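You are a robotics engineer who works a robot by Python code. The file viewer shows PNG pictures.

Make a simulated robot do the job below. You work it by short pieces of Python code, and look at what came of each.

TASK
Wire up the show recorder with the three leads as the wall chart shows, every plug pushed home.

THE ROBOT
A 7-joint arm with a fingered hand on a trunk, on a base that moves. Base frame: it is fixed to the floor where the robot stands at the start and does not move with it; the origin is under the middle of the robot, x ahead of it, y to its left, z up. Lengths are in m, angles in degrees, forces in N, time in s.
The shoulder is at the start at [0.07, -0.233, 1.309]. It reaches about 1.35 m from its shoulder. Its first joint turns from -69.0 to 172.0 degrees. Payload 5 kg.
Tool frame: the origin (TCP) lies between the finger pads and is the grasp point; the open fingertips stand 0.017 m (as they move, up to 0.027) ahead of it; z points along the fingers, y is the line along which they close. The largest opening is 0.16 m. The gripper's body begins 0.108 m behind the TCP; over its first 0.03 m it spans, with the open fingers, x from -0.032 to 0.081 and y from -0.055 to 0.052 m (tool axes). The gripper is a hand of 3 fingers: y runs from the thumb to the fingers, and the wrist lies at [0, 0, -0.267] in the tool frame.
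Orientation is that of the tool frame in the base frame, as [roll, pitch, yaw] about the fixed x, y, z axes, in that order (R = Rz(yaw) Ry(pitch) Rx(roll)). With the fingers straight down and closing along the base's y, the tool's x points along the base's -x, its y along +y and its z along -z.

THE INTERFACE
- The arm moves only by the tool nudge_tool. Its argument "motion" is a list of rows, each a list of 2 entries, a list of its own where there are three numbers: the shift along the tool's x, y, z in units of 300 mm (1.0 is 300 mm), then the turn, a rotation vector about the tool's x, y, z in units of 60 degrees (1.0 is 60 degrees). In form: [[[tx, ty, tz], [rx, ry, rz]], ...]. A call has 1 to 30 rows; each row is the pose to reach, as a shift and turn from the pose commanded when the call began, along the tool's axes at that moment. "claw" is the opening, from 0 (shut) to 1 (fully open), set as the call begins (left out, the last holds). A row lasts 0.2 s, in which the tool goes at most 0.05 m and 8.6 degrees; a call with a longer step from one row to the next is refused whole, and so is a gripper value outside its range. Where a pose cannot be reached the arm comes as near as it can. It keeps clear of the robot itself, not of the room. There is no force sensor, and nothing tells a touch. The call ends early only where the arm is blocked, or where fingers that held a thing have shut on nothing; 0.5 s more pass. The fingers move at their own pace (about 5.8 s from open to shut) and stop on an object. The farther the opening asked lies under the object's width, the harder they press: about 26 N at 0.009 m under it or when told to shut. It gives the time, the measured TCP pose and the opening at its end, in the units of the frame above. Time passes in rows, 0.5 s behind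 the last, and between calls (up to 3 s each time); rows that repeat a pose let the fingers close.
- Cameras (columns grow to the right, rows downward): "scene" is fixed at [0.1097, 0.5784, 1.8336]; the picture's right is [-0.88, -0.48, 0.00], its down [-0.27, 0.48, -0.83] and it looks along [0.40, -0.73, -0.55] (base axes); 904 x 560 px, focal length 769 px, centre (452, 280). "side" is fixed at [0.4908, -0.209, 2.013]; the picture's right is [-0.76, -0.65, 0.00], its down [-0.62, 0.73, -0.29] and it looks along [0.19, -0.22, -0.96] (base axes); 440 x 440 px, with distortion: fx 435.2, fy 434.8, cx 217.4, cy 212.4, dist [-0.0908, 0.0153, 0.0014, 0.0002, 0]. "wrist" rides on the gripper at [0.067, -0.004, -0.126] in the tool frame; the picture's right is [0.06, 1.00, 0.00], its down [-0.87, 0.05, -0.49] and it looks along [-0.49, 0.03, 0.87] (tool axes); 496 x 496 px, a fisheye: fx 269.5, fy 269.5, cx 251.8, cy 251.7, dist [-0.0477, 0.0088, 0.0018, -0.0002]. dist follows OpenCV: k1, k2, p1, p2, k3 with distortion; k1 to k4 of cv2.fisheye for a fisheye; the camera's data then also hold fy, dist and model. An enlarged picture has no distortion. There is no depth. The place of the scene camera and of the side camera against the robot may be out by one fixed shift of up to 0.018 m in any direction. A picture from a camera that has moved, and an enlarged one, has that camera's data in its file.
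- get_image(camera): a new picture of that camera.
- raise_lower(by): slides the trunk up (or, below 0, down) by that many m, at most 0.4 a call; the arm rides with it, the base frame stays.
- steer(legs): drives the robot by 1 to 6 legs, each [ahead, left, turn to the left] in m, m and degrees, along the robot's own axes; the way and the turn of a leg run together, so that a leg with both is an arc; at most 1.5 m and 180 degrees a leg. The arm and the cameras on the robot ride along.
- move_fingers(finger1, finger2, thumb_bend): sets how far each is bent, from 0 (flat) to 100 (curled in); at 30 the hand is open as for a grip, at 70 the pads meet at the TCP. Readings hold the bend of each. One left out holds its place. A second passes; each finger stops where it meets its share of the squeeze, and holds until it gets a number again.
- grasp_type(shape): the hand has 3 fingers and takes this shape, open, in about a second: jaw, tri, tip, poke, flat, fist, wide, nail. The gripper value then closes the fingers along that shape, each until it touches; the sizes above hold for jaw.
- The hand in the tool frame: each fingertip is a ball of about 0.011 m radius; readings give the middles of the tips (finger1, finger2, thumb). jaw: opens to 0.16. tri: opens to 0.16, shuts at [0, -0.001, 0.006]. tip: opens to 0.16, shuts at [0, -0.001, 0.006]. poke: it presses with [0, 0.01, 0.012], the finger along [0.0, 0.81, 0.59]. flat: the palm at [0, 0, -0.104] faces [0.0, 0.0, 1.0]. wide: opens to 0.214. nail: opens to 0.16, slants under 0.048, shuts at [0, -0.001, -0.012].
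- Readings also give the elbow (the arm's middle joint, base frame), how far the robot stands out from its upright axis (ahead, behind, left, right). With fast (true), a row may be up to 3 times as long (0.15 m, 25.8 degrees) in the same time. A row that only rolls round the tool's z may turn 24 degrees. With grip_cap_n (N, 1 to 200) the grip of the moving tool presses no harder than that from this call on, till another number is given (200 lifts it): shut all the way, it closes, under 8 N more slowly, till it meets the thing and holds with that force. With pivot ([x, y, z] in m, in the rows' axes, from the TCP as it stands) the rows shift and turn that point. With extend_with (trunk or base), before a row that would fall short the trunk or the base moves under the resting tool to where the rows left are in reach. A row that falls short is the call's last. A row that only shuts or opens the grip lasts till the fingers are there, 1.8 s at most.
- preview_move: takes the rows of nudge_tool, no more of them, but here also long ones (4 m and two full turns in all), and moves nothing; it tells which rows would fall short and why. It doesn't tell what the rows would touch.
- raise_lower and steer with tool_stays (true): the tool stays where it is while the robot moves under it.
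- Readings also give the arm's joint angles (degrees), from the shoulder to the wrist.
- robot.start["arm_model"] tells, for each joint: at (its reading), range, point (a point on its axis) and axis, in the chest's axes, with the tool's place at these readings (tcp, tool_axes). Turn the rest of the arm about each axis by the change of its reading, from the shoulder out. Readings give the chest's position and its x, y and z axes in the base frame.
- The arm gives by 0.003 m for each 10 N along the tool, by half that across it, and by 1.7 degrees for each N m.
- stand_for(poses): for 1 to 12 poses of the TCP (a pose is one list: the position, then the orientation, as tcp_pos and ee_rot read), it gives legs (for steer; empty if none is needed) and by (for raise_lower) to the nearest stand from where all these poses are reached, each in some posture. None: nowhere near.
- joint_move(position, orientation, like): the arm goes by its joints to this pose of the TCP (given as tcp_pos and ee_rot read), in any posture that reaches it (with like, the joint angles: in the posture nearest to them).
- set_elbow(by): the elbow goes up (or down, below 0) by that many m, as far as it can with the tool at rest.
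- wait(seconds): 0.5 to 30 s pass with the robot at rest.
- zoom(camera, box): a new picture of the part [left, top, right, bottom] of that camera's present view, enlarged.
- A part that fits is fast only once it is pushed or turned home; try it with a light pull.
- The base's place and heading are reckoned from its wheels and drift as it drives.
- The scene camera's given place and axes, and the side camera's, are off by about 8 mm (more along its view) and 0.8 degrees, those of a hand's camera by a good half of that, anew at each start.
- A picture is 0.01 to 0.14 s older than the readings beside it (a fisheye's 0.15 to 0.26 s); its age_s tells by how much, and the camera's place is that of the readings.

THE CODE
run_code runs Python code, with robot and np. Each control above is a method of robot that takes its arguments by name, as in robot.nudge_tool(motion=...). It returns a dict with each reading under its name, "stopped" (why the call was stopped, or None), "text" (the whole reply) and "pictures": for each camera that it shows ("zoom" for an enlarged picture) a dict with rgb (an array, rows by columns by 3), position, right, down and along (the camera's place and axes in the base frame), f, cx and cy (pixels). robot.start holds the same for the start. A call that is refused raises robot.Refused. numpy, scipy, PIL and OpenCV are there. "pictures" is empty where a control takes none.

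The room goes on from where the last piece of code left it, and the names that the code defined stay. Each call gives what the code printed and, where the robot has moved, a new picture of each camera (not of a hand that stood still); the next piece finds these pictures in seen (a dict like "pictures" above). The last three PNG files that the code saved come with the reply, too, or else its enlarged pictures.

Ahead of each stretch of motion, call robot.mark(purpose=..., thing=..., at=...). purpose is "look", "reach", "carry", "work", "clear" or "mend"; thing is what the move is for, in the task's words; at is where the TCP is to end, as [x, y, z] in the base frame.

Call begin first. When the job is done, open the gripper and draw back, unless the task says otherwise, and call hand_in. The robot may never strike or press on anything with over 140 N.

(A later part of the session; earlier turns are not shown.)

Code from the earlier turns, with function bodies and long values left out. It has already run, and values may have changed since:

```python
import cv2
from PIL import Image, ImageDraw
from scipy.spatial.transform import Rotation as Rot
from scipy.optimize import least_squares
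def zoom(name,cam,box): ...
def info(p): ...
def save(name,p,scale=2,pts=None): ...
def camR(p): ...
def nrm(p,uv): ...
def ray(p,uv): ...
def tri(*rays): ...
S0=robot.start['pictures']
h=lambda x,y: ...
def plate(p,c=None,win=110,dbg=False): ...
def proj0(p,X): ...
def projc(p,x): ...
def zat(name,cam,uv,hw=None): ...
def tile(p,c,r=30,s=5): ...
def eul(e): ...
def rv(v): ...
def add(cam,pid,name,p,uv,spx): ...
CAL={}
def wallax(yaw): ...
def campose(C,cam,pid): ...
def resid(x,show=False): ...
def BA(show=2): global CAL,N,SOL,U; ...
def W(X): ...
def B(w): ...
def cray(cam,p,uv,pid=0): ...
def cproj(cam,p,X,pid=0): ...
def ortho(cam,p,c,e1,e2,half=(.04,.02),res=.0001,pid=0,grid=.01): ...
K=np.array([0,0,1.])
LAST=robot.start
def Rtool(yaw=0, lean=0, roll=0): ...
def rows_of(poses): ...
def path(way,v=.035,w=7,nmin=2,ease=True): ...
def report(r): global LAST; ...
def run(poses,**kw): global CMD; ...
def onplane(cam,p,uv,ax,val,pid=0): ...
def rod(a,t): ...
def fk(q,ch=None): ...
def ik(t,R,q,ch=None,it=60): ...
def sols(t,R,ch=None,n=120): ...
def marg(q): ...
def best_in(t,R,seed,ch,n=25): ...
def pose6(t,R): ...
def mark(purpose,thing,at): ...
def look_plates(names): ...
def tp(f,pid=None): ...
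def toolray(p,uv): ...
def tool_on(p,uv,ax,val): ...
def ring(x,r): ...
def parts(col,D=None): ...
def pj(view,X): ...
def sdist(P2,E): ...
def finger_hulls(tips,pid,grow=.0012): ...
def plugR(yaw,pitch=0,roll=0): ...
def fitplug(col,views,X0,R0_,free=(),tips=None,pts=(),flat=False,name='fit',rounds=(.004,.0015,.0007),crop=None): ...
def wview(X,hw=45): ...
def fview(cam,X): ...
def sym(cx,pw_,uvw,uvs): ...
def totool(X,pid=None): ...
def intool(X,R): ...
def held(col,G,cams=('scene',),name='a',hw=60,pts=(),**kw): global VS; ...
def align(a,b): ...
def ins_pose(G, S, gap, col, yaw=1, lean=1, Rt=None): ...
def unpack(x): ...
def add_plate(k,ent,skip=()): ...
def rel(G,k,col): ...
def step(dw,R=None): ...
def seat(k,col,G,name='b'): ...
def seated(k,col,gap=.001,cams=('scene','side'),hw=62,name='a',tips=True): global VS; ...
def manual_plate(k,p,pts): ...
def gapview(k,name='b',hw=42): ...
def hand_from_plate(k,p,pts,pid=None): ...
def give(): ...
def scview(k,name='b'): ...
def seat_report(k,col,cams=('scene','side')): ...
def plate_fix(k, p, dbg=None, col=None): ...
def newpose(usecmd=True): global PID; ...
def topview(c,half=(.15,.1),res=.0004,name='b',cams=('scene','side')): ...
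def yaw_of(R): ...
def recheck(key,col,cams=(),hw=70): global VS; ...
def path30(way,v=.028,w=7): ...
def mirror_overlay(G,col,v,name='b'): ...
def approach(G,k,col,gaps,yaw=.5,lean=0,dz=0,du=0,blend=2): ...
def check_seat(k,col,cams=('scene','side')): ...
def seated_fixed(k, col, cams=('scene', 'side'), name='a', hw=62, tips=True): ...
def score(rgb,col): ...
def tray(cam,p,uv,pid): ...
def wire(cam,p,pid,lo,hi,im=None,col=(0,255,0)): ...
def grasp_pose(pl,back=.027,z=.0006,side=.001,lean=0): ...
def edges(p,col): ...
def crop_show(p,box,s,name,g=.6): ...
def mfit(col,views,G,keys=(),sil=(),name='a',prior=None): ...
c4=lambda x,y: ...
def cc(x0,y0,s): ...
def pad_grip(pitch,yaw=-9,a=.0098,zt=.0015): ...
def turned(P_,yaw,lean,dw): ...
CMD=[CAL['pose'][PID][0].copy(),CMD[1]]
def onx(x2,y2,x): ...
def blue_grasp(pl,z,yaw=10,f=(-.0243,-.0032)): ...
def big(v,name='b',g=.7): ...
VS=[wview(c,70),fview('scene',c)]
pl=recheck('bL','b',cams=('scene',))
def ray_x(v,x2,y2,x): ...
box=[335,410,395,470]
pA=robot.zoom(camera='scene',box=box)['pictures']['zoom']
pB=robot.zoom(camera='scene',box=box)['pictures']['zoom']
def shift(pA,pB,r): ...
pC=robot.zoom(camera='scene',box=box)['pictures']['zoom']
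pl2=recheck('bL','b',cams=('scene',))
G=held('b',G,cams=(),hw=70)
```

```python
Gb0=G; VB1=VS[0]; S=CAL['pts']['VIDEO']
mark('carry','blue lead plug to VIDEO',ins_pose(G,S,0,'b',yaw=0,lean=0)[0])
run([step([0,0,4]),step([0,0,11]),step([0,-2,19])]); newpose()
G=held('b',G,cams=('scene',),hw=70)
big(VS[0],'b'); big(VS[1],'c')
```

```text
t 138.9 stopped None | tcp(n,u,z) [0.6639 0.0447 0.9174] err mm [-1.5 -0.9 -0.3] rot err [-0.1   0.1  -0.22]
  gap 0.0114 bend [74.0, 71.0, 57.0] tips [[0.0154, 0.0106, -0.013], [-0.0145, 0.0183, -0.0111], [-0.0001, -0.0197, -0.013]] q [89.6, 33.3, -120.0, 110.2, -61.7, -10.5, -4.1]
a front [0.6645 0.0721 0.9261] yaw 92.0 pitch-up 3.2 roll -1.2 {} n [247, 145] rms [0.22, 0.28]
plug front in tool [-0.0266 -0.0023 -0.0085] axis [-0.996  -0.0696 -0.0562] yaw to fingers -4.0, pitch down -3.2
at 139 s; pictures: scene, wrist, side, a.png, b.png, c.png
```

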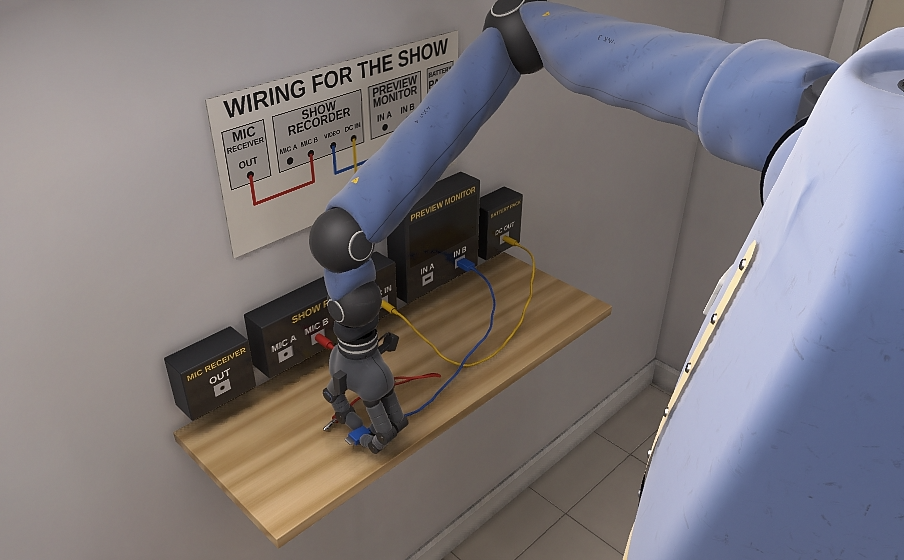

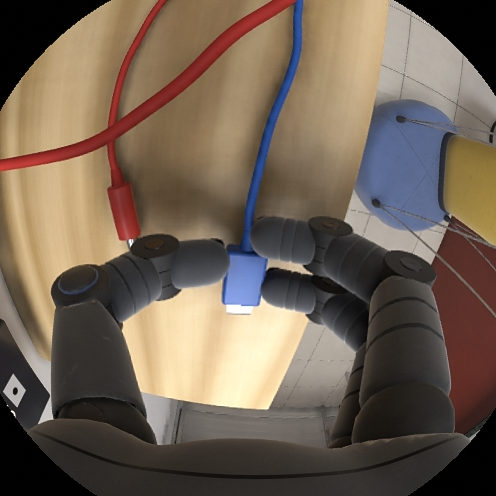

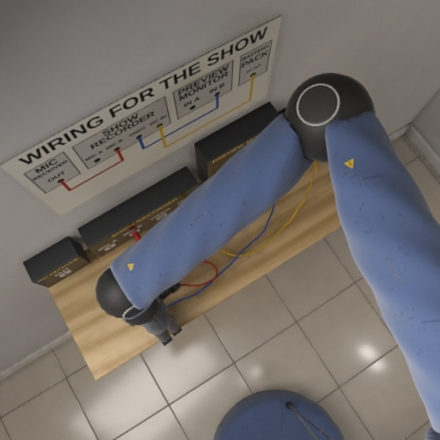

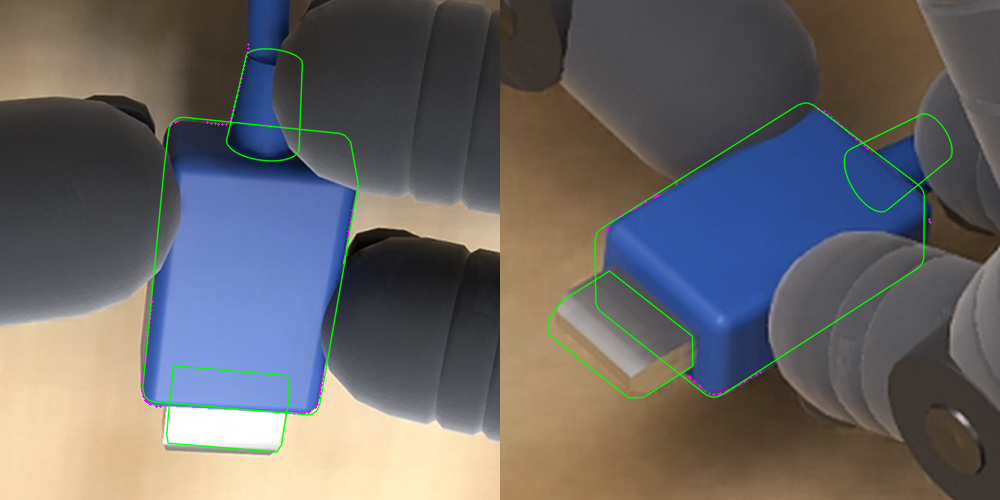

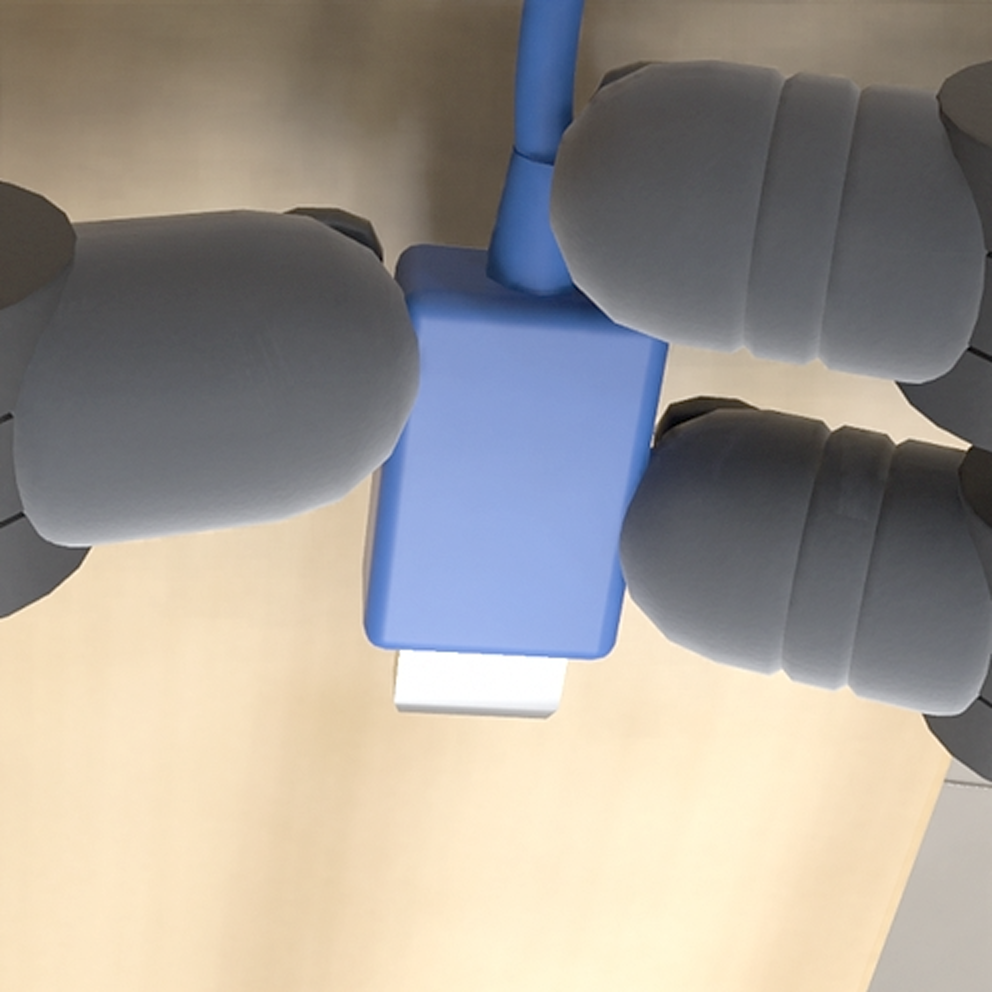

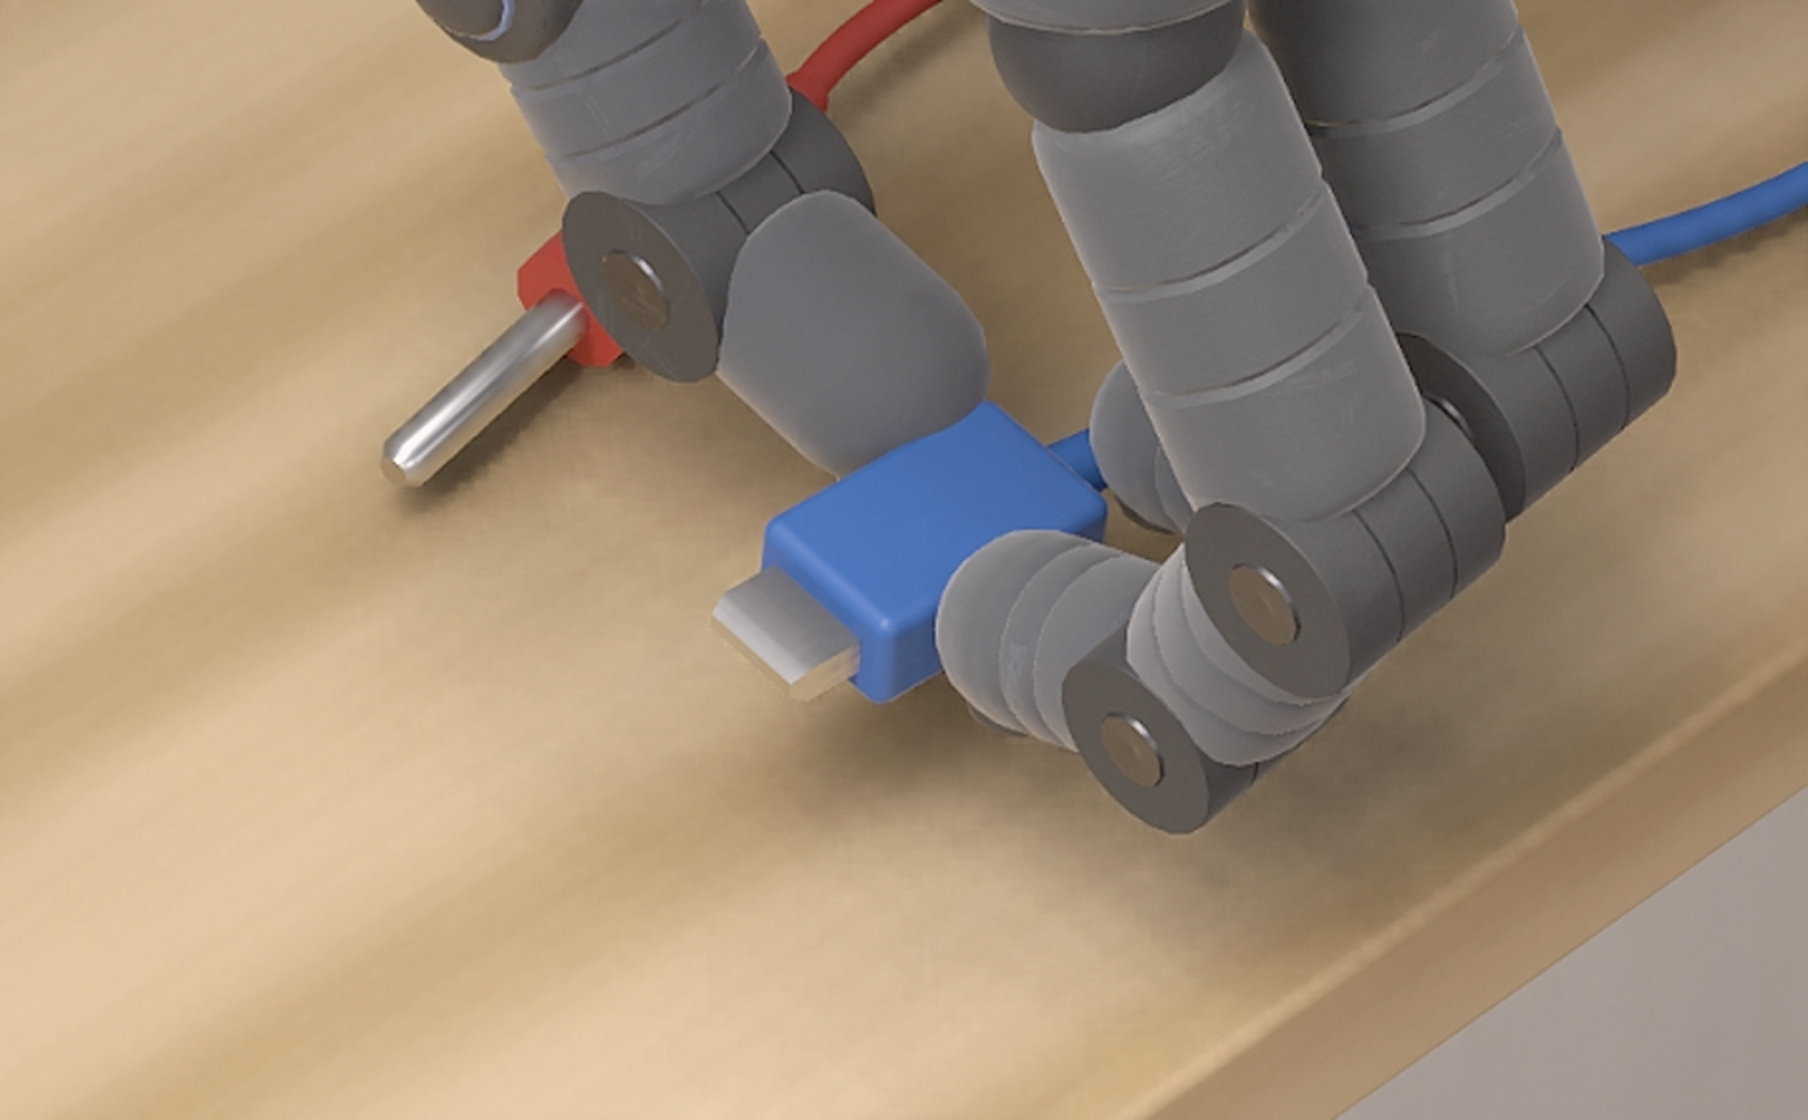

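```python
Gb1=(np.array([-.0268,-.0023,-.0075]),G[1]); VB2=VS[0]
pre=ins_pose(Gb1,S,.020,'b',Rt=Rtool(4,0)); print(W(pre[0]))
way=[(B(np.array([.648,.028,.975])),Rtool(84)),(B(np.array([.672,-.045,1.02])),Rtool(42)),(B(np.array([.755,-.082,1.008])),Rtool(8)),pre]
run(path30(way,v=.026)); newpose(); give()
v=gapview('VIDEO',name='b',hw=75); VP=v
vs=fview('scene',S-N*.025); big(vs,'c')
G=held('b',Gb1,cams=('scene',),hw=70)
```

```text
[ 0.8052 -0.084   0.9768]
t 143.4 stopped None | tcp(n,u,z) [ 0.8037 -0.0849  0.9763] err mm [-1.5 -0.9 -0.5] rot err [ 0.2   0.1  -0.26]
  gap 0.0114 bend [74.0, 71.0, 57.0] tips [[0.0154, 0.0106, -0.013], [-0.0145, 0.0183, -0.0111], [-0.0001, -0.0197, -0.013]] q [92.2, 46.1, -114.7, 100.6, -67.3, -3.0, 66.8]
cmd - fk (mm) [ 6.4 -2.8 -4. ] chest [ 0.008  -0.0036  1.5101]
a front [ 0.8318 -0.0848  0.9852] yaw 0.2 pitch-up 2.5 roll -2.0 {} n [258, 61] rms [0.16, 0.24]
plug front in tool [-0.0268 -0.0025 -0.0086] axis [-0.9966 -0.0691 -0.0452] yaw to fingers -4.0, pitch down -2.6
at 143 s; pictures: scene, wrist, side, b.png, c.png, a.png
```

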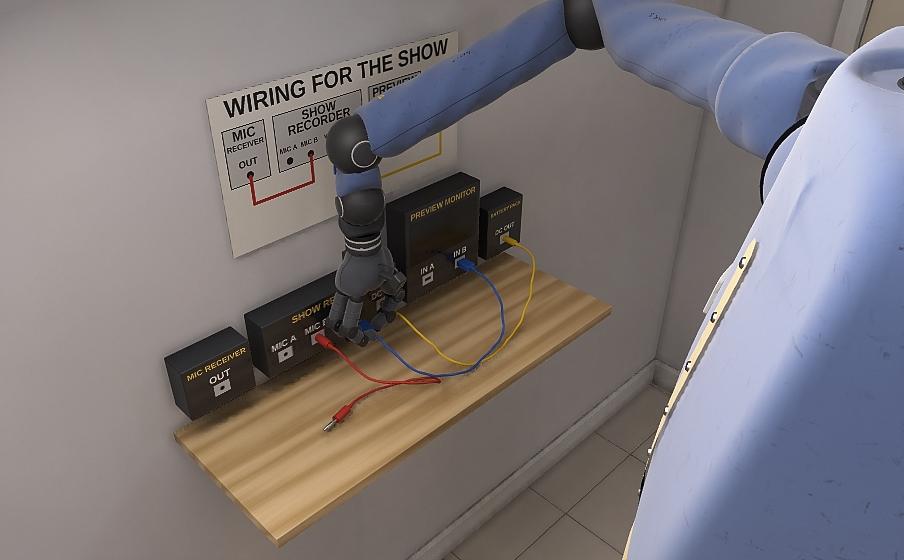

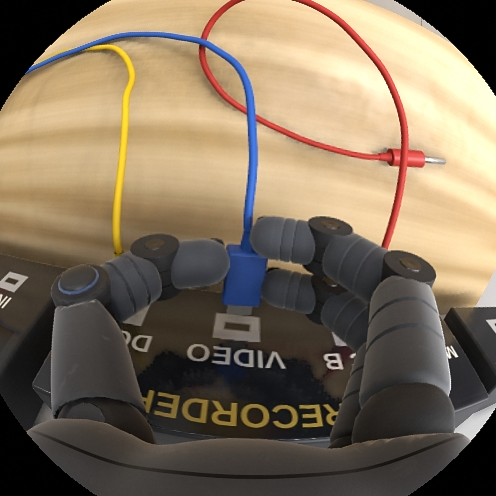

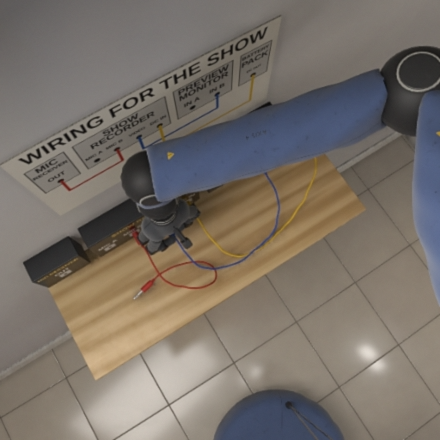

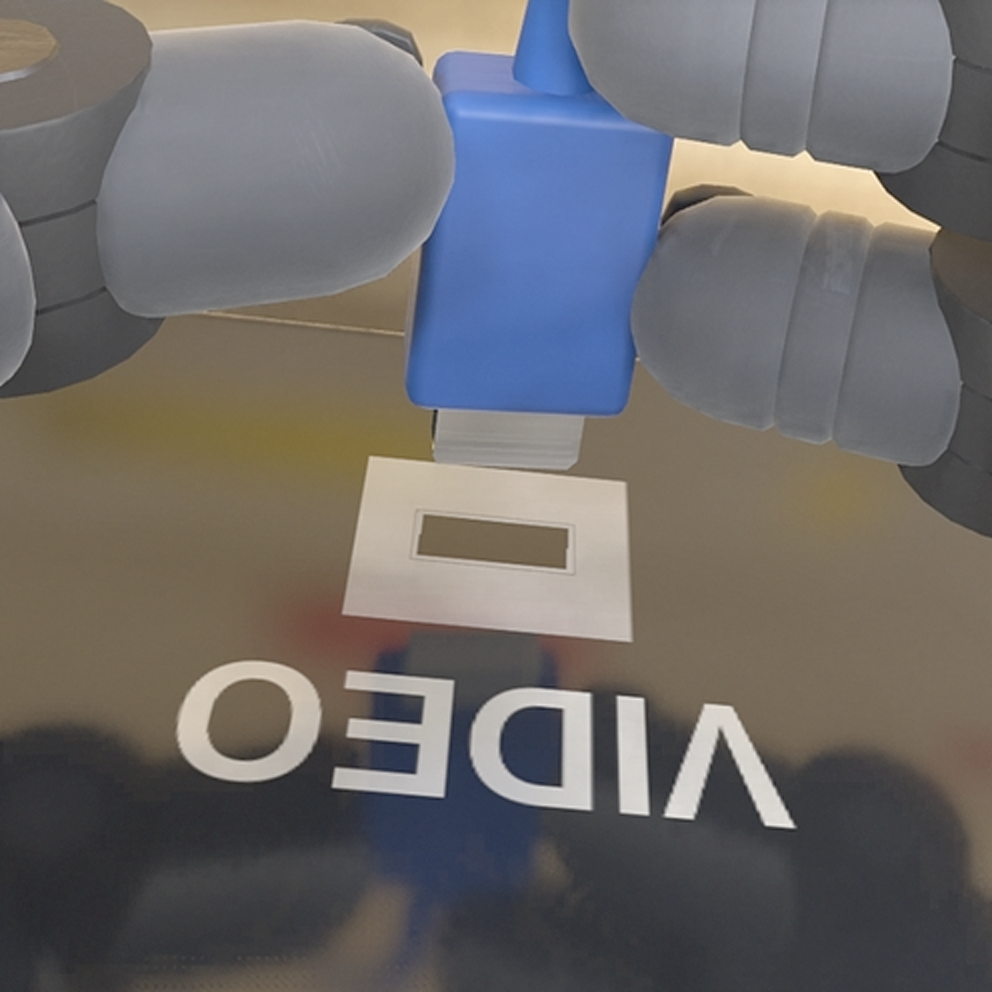

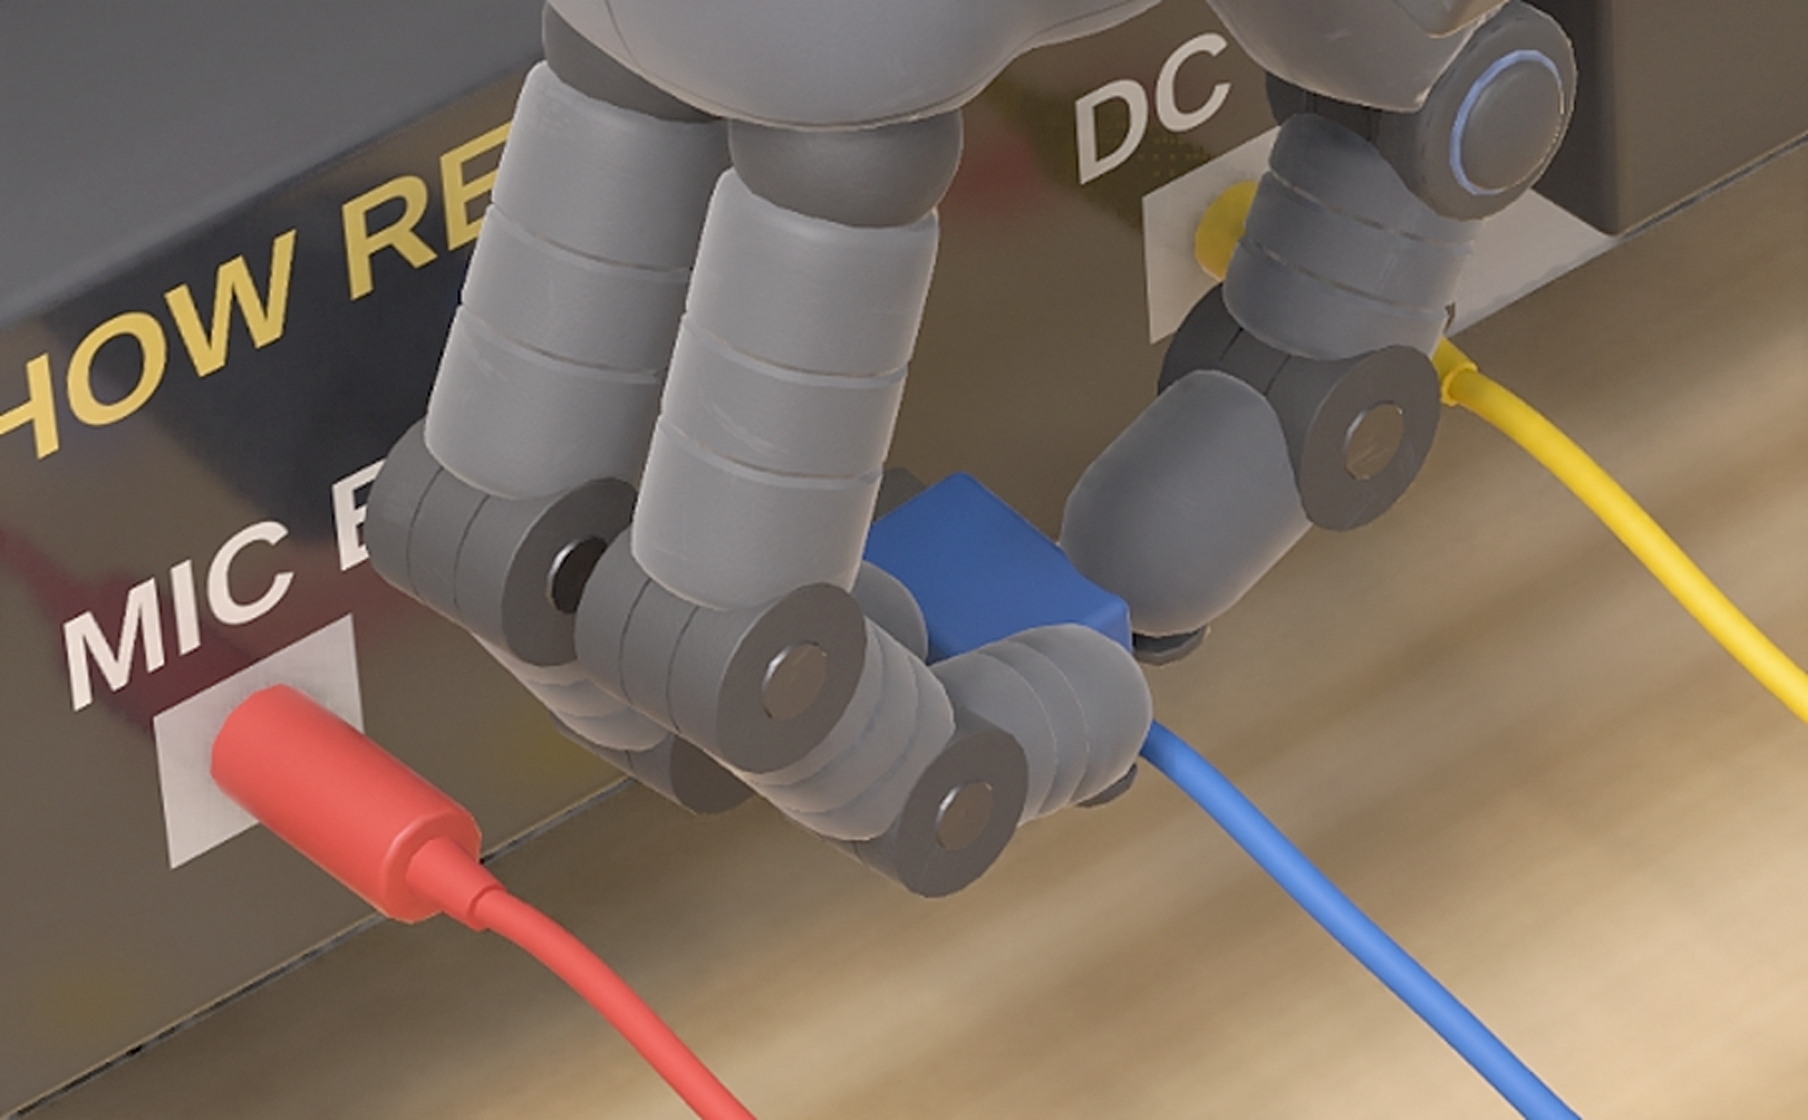

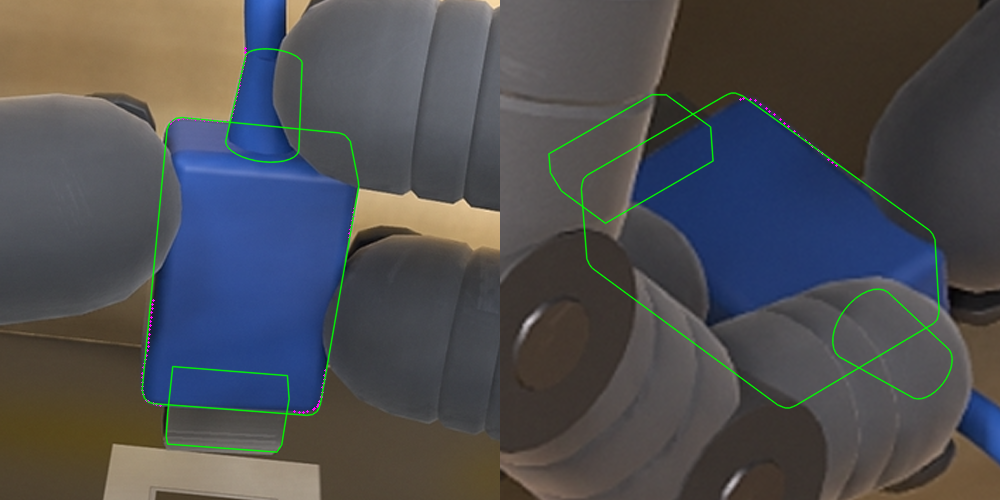

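```python
v=gapview('VIDEO',name='b',hw=75); VP=v
plate_fix('VIDEO',v[1]); hand_from_plate('VIDEO',v[1],[(370,456),(627,482),(633,641),(342,613)]); print(W(CAL['pose'][PID][0]))
G=held('b',G,cams=('scene',),hw=70); rel(G,'VIDEO','b')
VW=wview(tp([-.012,-.002,-.007]),50); big(VW,'b',.6)
VSc=fview('scene',tp([-.012,-.002,-.007]))
Image.fromarray((255*(VSc[1]['rgb'][190:370,350:560]/255.)**.5).astype(np.uint8)).resize((1260,1080),Image.BICUBIC).save('c.png')
```

```text
plate fix mm [-0.6  0.3 -1.3] edges [40 40 40 40] med res px 0.08 | hand - cmd [-1.   0.  -1.4]
hand by plate [ 0.8042 -0.0841  0.9754] res 0.76
[ 0.8042 -0.084   0.9754]
a front [ 0.8303 -0.0846  0.9852] yaw 0.1 pitch-up 2.3 roll -2.0 {} n [260, 80] rms [0.28, 0.23]
plug front in tool [-0.026  -0.0025 -0.0099] axis [-0.9967 -0.07   -0.0408] yaw to fingers -4.0, pitch down -2.3
tip - socket (n,u,z) mm [-12.8  -0.1   0.8] front [-21.8  -0.1   0.4]
at 143 s; pictures: a.png, b.png, c.png
```

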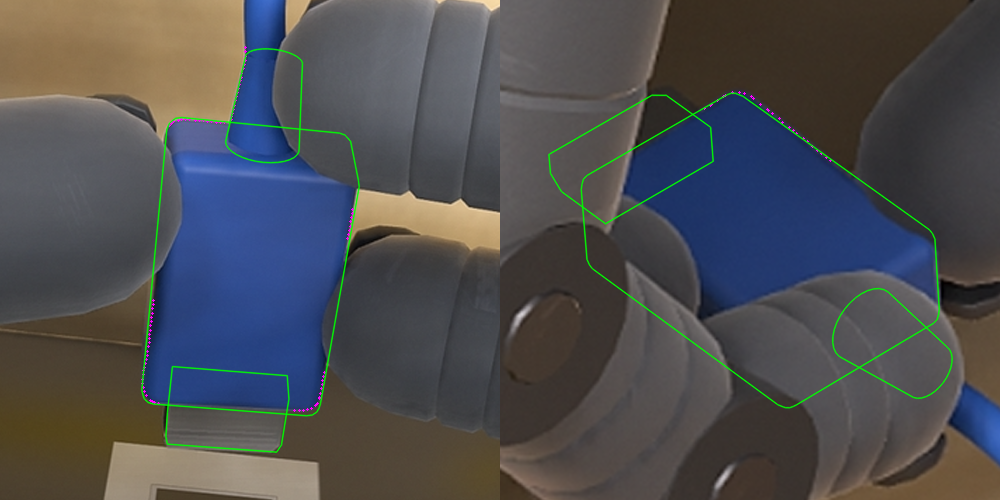

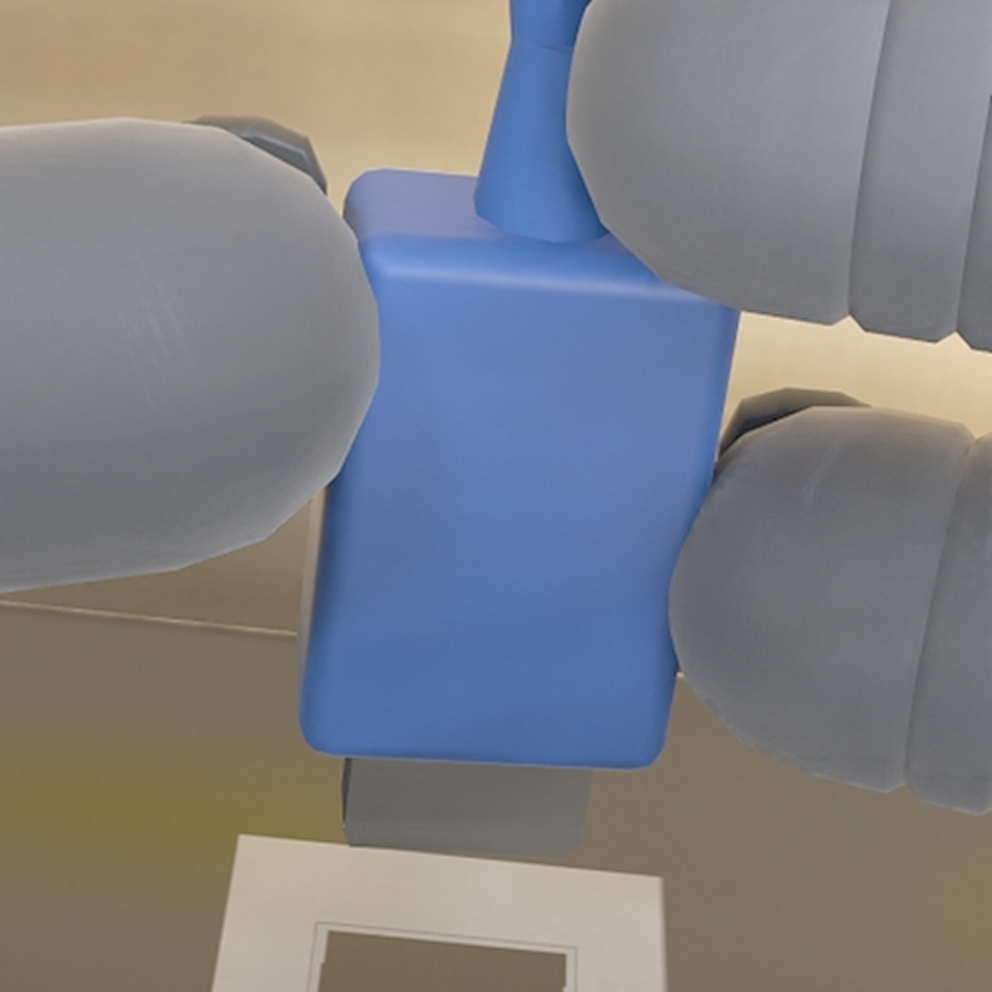

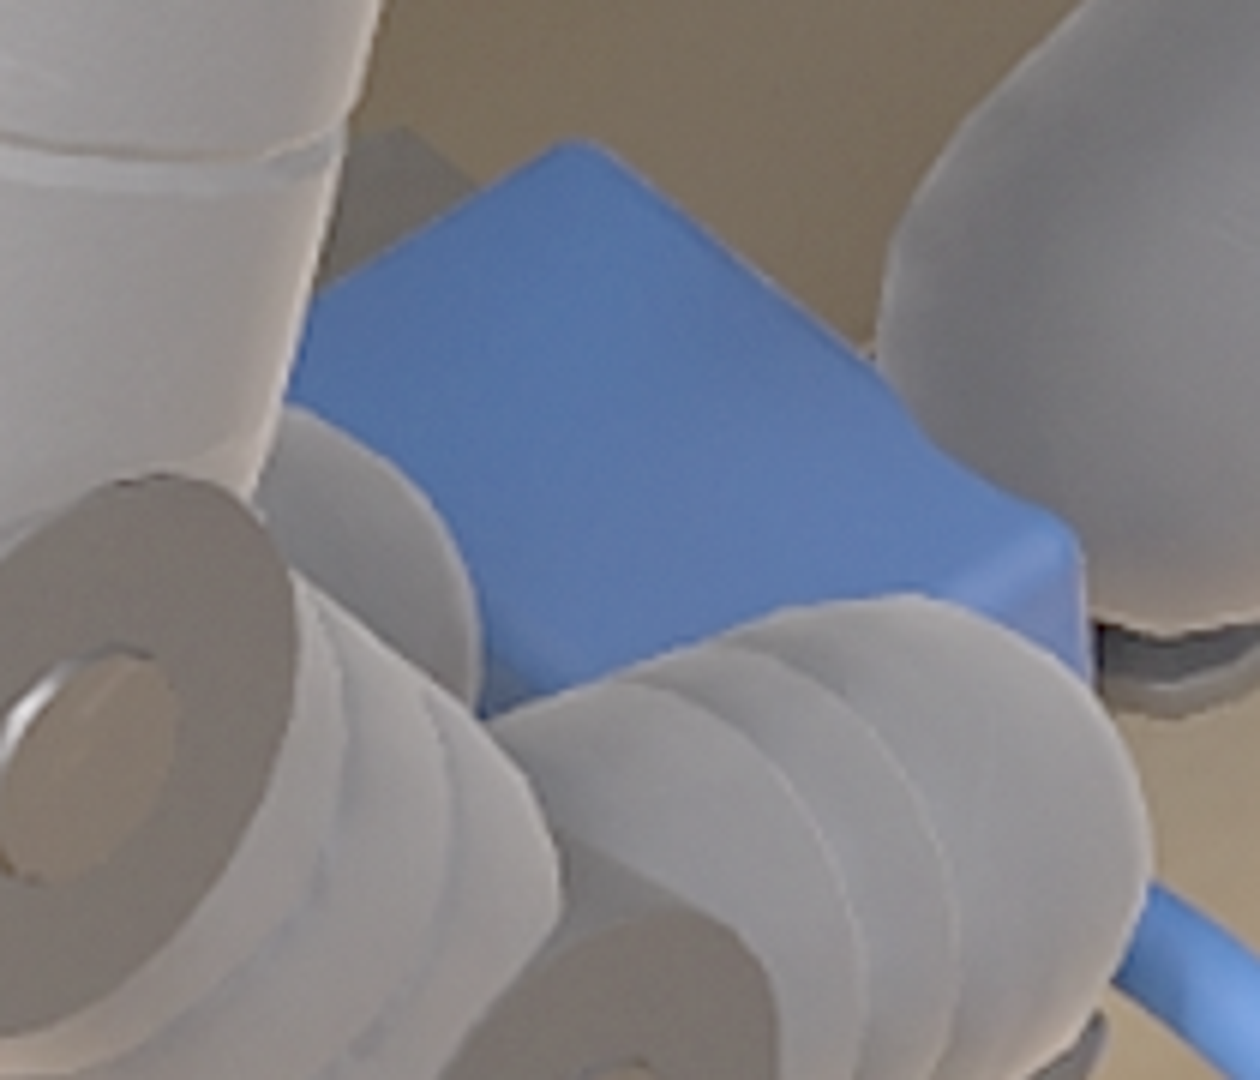

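```python
c6=cc(350,190,6)
sil=[(0,0,h(*a)) for a in [(420,171),(460,175),(362,175),(346,200),(312,500),(302,600),(299,700),(312,747),(400,758),(500,764),(600,770),(652,764),(670,715),(728,390),(737,330)]]
sil+=[(0,1,h(*a)) for a in [(494,120),(480,180)]]
sil+=[(0,2,h(*a)) for a in [(343,780),(400,849),(500,854),(590,790)]]
sil+=[(1,0,c6(*a)) for a in [(350,272),(480,190),(545,152),(580,140),(620,155),(720,235),(850,350),(1080,545),(1088,600),(1092,670)]]
sil+=[(1,2,c6(*a)) for a in [(400,127),(450,168)]]
Gm=mfit('b',[VW,VSc],G,sil=sil); rel(Gm,'VIDEO','b')
v=wview(S+N*.004,62); mirror_overlay(Gm,'b',v,name='b'); VM=v
a=v[1]['rgb'].astype(float); Image.fromarray(cv2.resize(np.clip((a-15)*3,0,255).astype(np.uint8),None,fx=2,fy=2,interpolation=cv2.INTER_CUBIC)).save('c.png')
```

```text
front [-0.0275 -0.0027 -0.0082] roll,pitch-down,yaw [-6.1 -6.1 -4.7] +- [0.2 0.  0.2] [0.5 0.4 0.1] cost 14.5 hand off [-0.8 -1.2  0.7]
tip - socket (n,u,z) mm [-11.3  -0.3  -0.3] front [-20.3  -0.3  -1.3]
at 143 s; pictures: a.png, b.png, c.png
```

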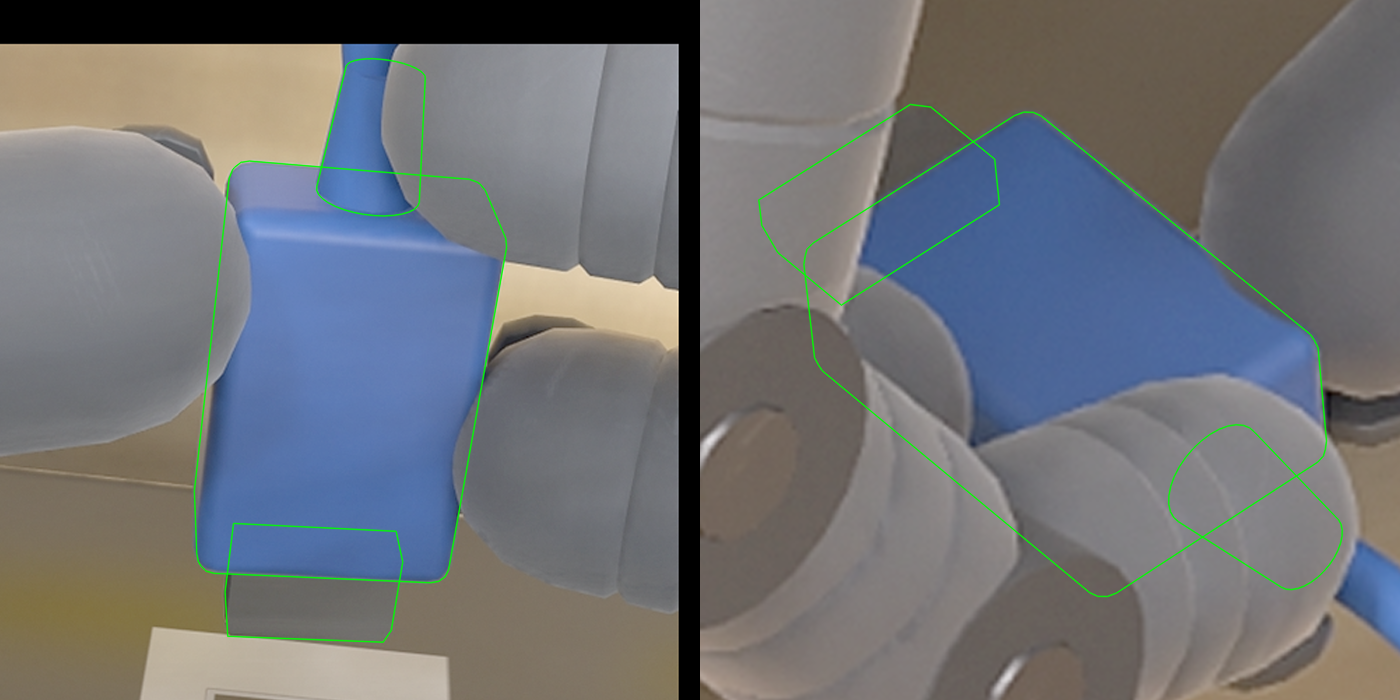

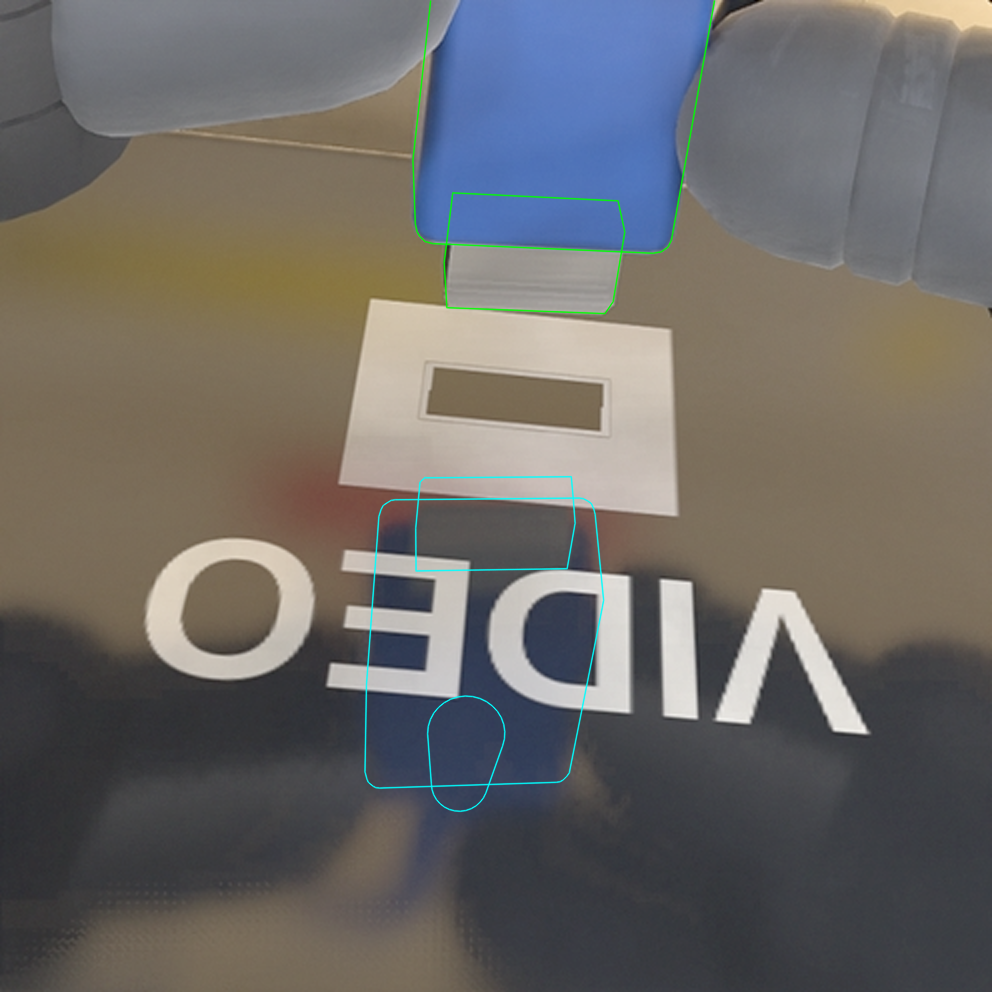

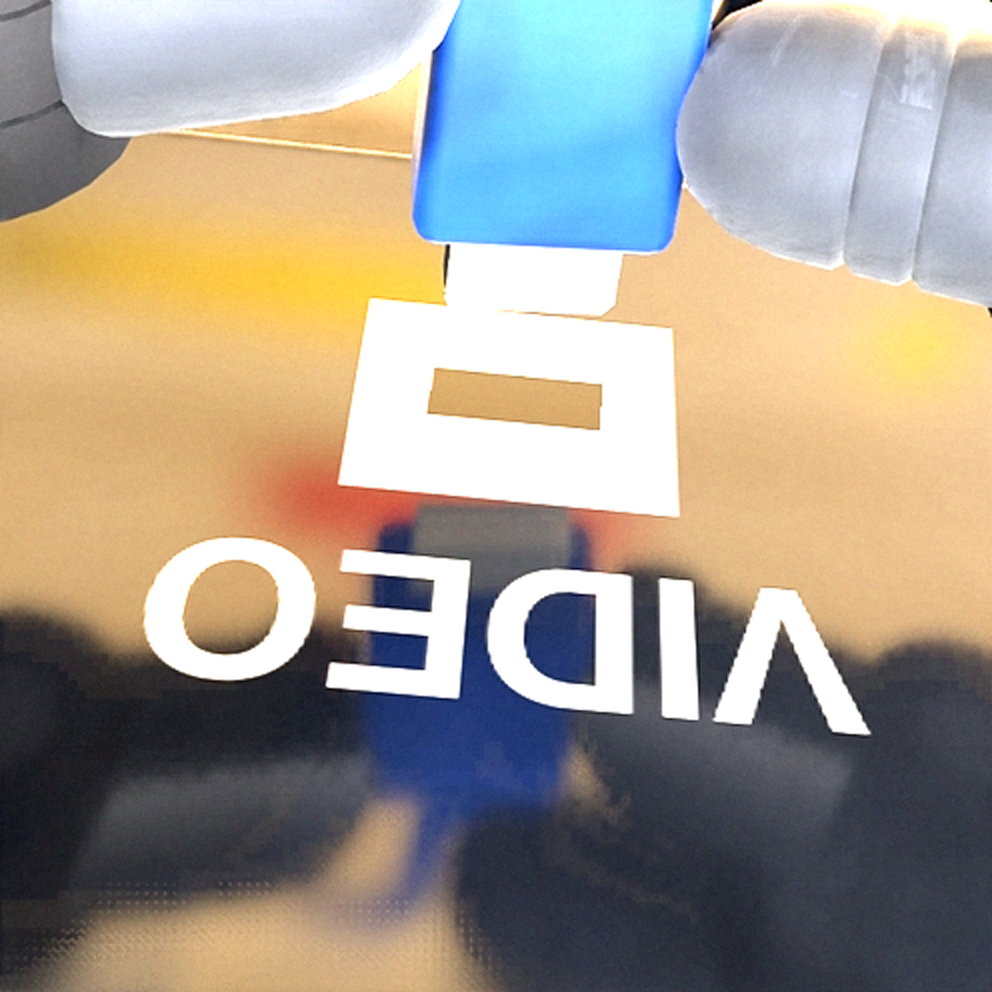

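```python
def mfit2(col,views,G,sil,mir,delta=.0003):
    t,Rt=CAL['pose'][PID]; PP=parts(col)
    sc=[np.linalg.norm(campose(CAL,v[0],v[2])[0]-t)/v[1]['f'] for v in views]
    def mod(x): return G[0]+x[:3],G[1]@rv(x[3:6]*30)
    def wp(x,vi,loc):
        g,R=mod(x); return t+(g+(1+x[9]*30)*np.atleast_2d(loc)@R.T)@Rt.T+(x[6:9] if views[vi][0]!='wrist' else 0)
    def f(x):
        r=[]
        for vi,pi,uv in sil: r+=list(sdist(pj(views[vi],wp(x,vi,PP[pi])),np.array([uv]))*sc[vi]/(.0001 if views[vi][0]=='wrist' else .00015))
        for vi,pi,uv in mir:
            X=wp(x,vi,PP[pi]); X=X+2*np.outer(CAL['n']+delta-X@N,N); r+=list(sdist(pj(views[vi],X),np.array([uv]))*sc[vi]/.0003)
        return np.r_[r,x[6:9]/.0004,x[:6]/.02,x[9]*30/.02]
    s=least_squares(f,np.zeros(10),x_scale=1e-3); x=s.x
    g,R=mod(x); e=Rot.from_matrix(np.diag([-1,1,-1])@R).as_euler('xyz',degrees=True)
    print('front',g,'roll,pitch-down,yaw',e.round(1),'cost',round(s.cost,1),'hand off',(W(x[6:9])*1000).round(1),'scale',round(1+x[9]*30,4))
    return g,R
print(CAL['n'])
mir=[(2,2,h(450,505)),(2,2,h(540,506)),(2,0,h(398,523)),(2,0,h(578,525)),(2,2,h(413,530)),(2,2,h(572,540))]
for mm in ([],mir):
    Gm=mfit2('b',[VW,VSc,VM],(Gm[0]+[.001,0,-.0013],Gm[1]),sil,mm); rel(Gm,'VIDEO','b')
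def ypr(R): return 'yaw %.1f lean %.1f roll %.1f'%(np.degrees(np.arctan2(-R[:,0]@U,-R[:,0]@N)),np.degrees(np.arcsin(-R[:,0]@K)),np.degrees(np.arcsin(R[:,1]@K)))
for ln in (-4.5,-5,-6):
    t,R=ins_pose(Gm,S,.003,'b',yaw=0,lean=ln); print(ln,W(t),ypr(R),'wrist ball n',W(t+R@[0,0,-.39]))
for cam,uv,rp in(('scene',(352,147),27),('side',(150,178),27)):
    o,d=tray(cam,S0[cam],uv,PID); s_=-(o[:2]@d[:2])/(d[:2]@d[:2]); print(cam,o+d*s_,'r',rp*s_*np.linalg.norm(d)/S0[cam]['f'])
```

```text
0.8520936325455952
front [-0.0261 -0.0027 -0.0098] roll,pitch-down,yaw [-6.1 -6.  -4.6] cost 13.0 hand off [-0.4 -0.6  0.2] scale 0.986
tip - socket (n,u,z) mm [-12.7  -0.4   1.3] front [-21.6  -0.3   0.4]
front [-0.0262 -0.0027 -0.0097] roll,pitch-down,yaw [-6.1 -6.  -4.6] cost 13.7 hand off [-0.4 -0.7  0.2] scale 0.9871
tip - socket (n,u,z) mm [-12.6  -0.4   1.2] front [-21.5  -0.3   0.2]
-4.5 [ 0.8225 -0.0831  0.9755] yaw 5.2 lean -1.0 roll 6.2 wrist ball n [ 0.833  -0.1242  1.3632]
-5 [ 0.8226 -0.0831  0.9753] yaw 5.2 lean -0.5 roll 6.1 wrist ball n [ 0.8297 -0.1242  1.363 ]
-6 [ 0.8227 -0.0831  0.9747] yaw 5.2 lean 0.5 roll 6.0 wrist ball n [ 0.8231 -0.1242  1.3626]
scene [-0.0045  0.0051 -0.361 ] r 0.041974986082929336
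side [ 0.0008 -0.0036 -0.3695] r 0.044378787621430334
at 143 s; pictures: none, as the robot has not moved
```

```python
gaps=[17,13,10,7.5,5,3.5]
ps=approach(Gm,'VIDEO','b',gaps,yaw=0,lean=-4,dz=.1,du=.1,blend=2)
ps=[(t+K*z/1000,R) for (t,R),z in zip(ps,[0,0,0,.1,.4,.7])]
print(ypr(ps[-1][1]),W(ps[-1][0]))
mark('work','blue lead plug into VIDEO',ps[-1][0]+N*.0035)
run(ps); newpose(); give()
v=gapview('VIDEO',name='b',hw=62); plate_fix('VIDEO',v[1])
G=held('b',Gm,cams=('scene',),hw=70); rel(G,'VIDEO','b'); big(VS[1],'c')
```

```text
shift mm [17.7  0.9 -0.1] turn [-6.3  1.5 -1. ]
yaw 5.1 lean -1.5 roll 6.3 [ 0.8229 -0.0831  0.9774]
t 144.8 stopped None | tcp(n,u,z) [ 0.8198 -0.0837  0.9775] err mm [-3.1 -0.6  0.1] rot err [ 0.1  -0.05 -0.17]
  gap 0.0113 bend [74.0, 71.0, 57.0] tips [[0.0154, 0.011, -0.0125], [-0.0145, 0.0183, -0.0111], [-0.0001, -0.0197, -0.013]] q [90.9, 48.8, -112.8, 97.9, -63.3, 1.6, 60.8]
cmd - fk (mm) [ 7.5 -2.6 -3.8] chest [ 0.007  -0.0045  1.5091]
plate fix mm [-3.3 -0.6 -1.3] edges [34  5 40  2] med res px 0.05 | hand - cmd [-4.1 -0.8 -1.2]
a front [ 0.8453 -0.0846  0.9843] yaw 1.0 pitch-up 2.8 roll 4.2 {} n [256, 81] rms [0.22, 0.06]
plug front in tool [-0.0261 -0.0022 -0.0092] axis [-0.9946 -0.065  -0.0811] yaw to fingers -3.7, pitch down -4.6
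tip - socket (n,u,z) mm [ 2.2 -0.  -0. ] front [-6.8 -0.2 -0.5]
at 145 s; pictures: scene, wrist, side, b.png, a.png, c.png
```

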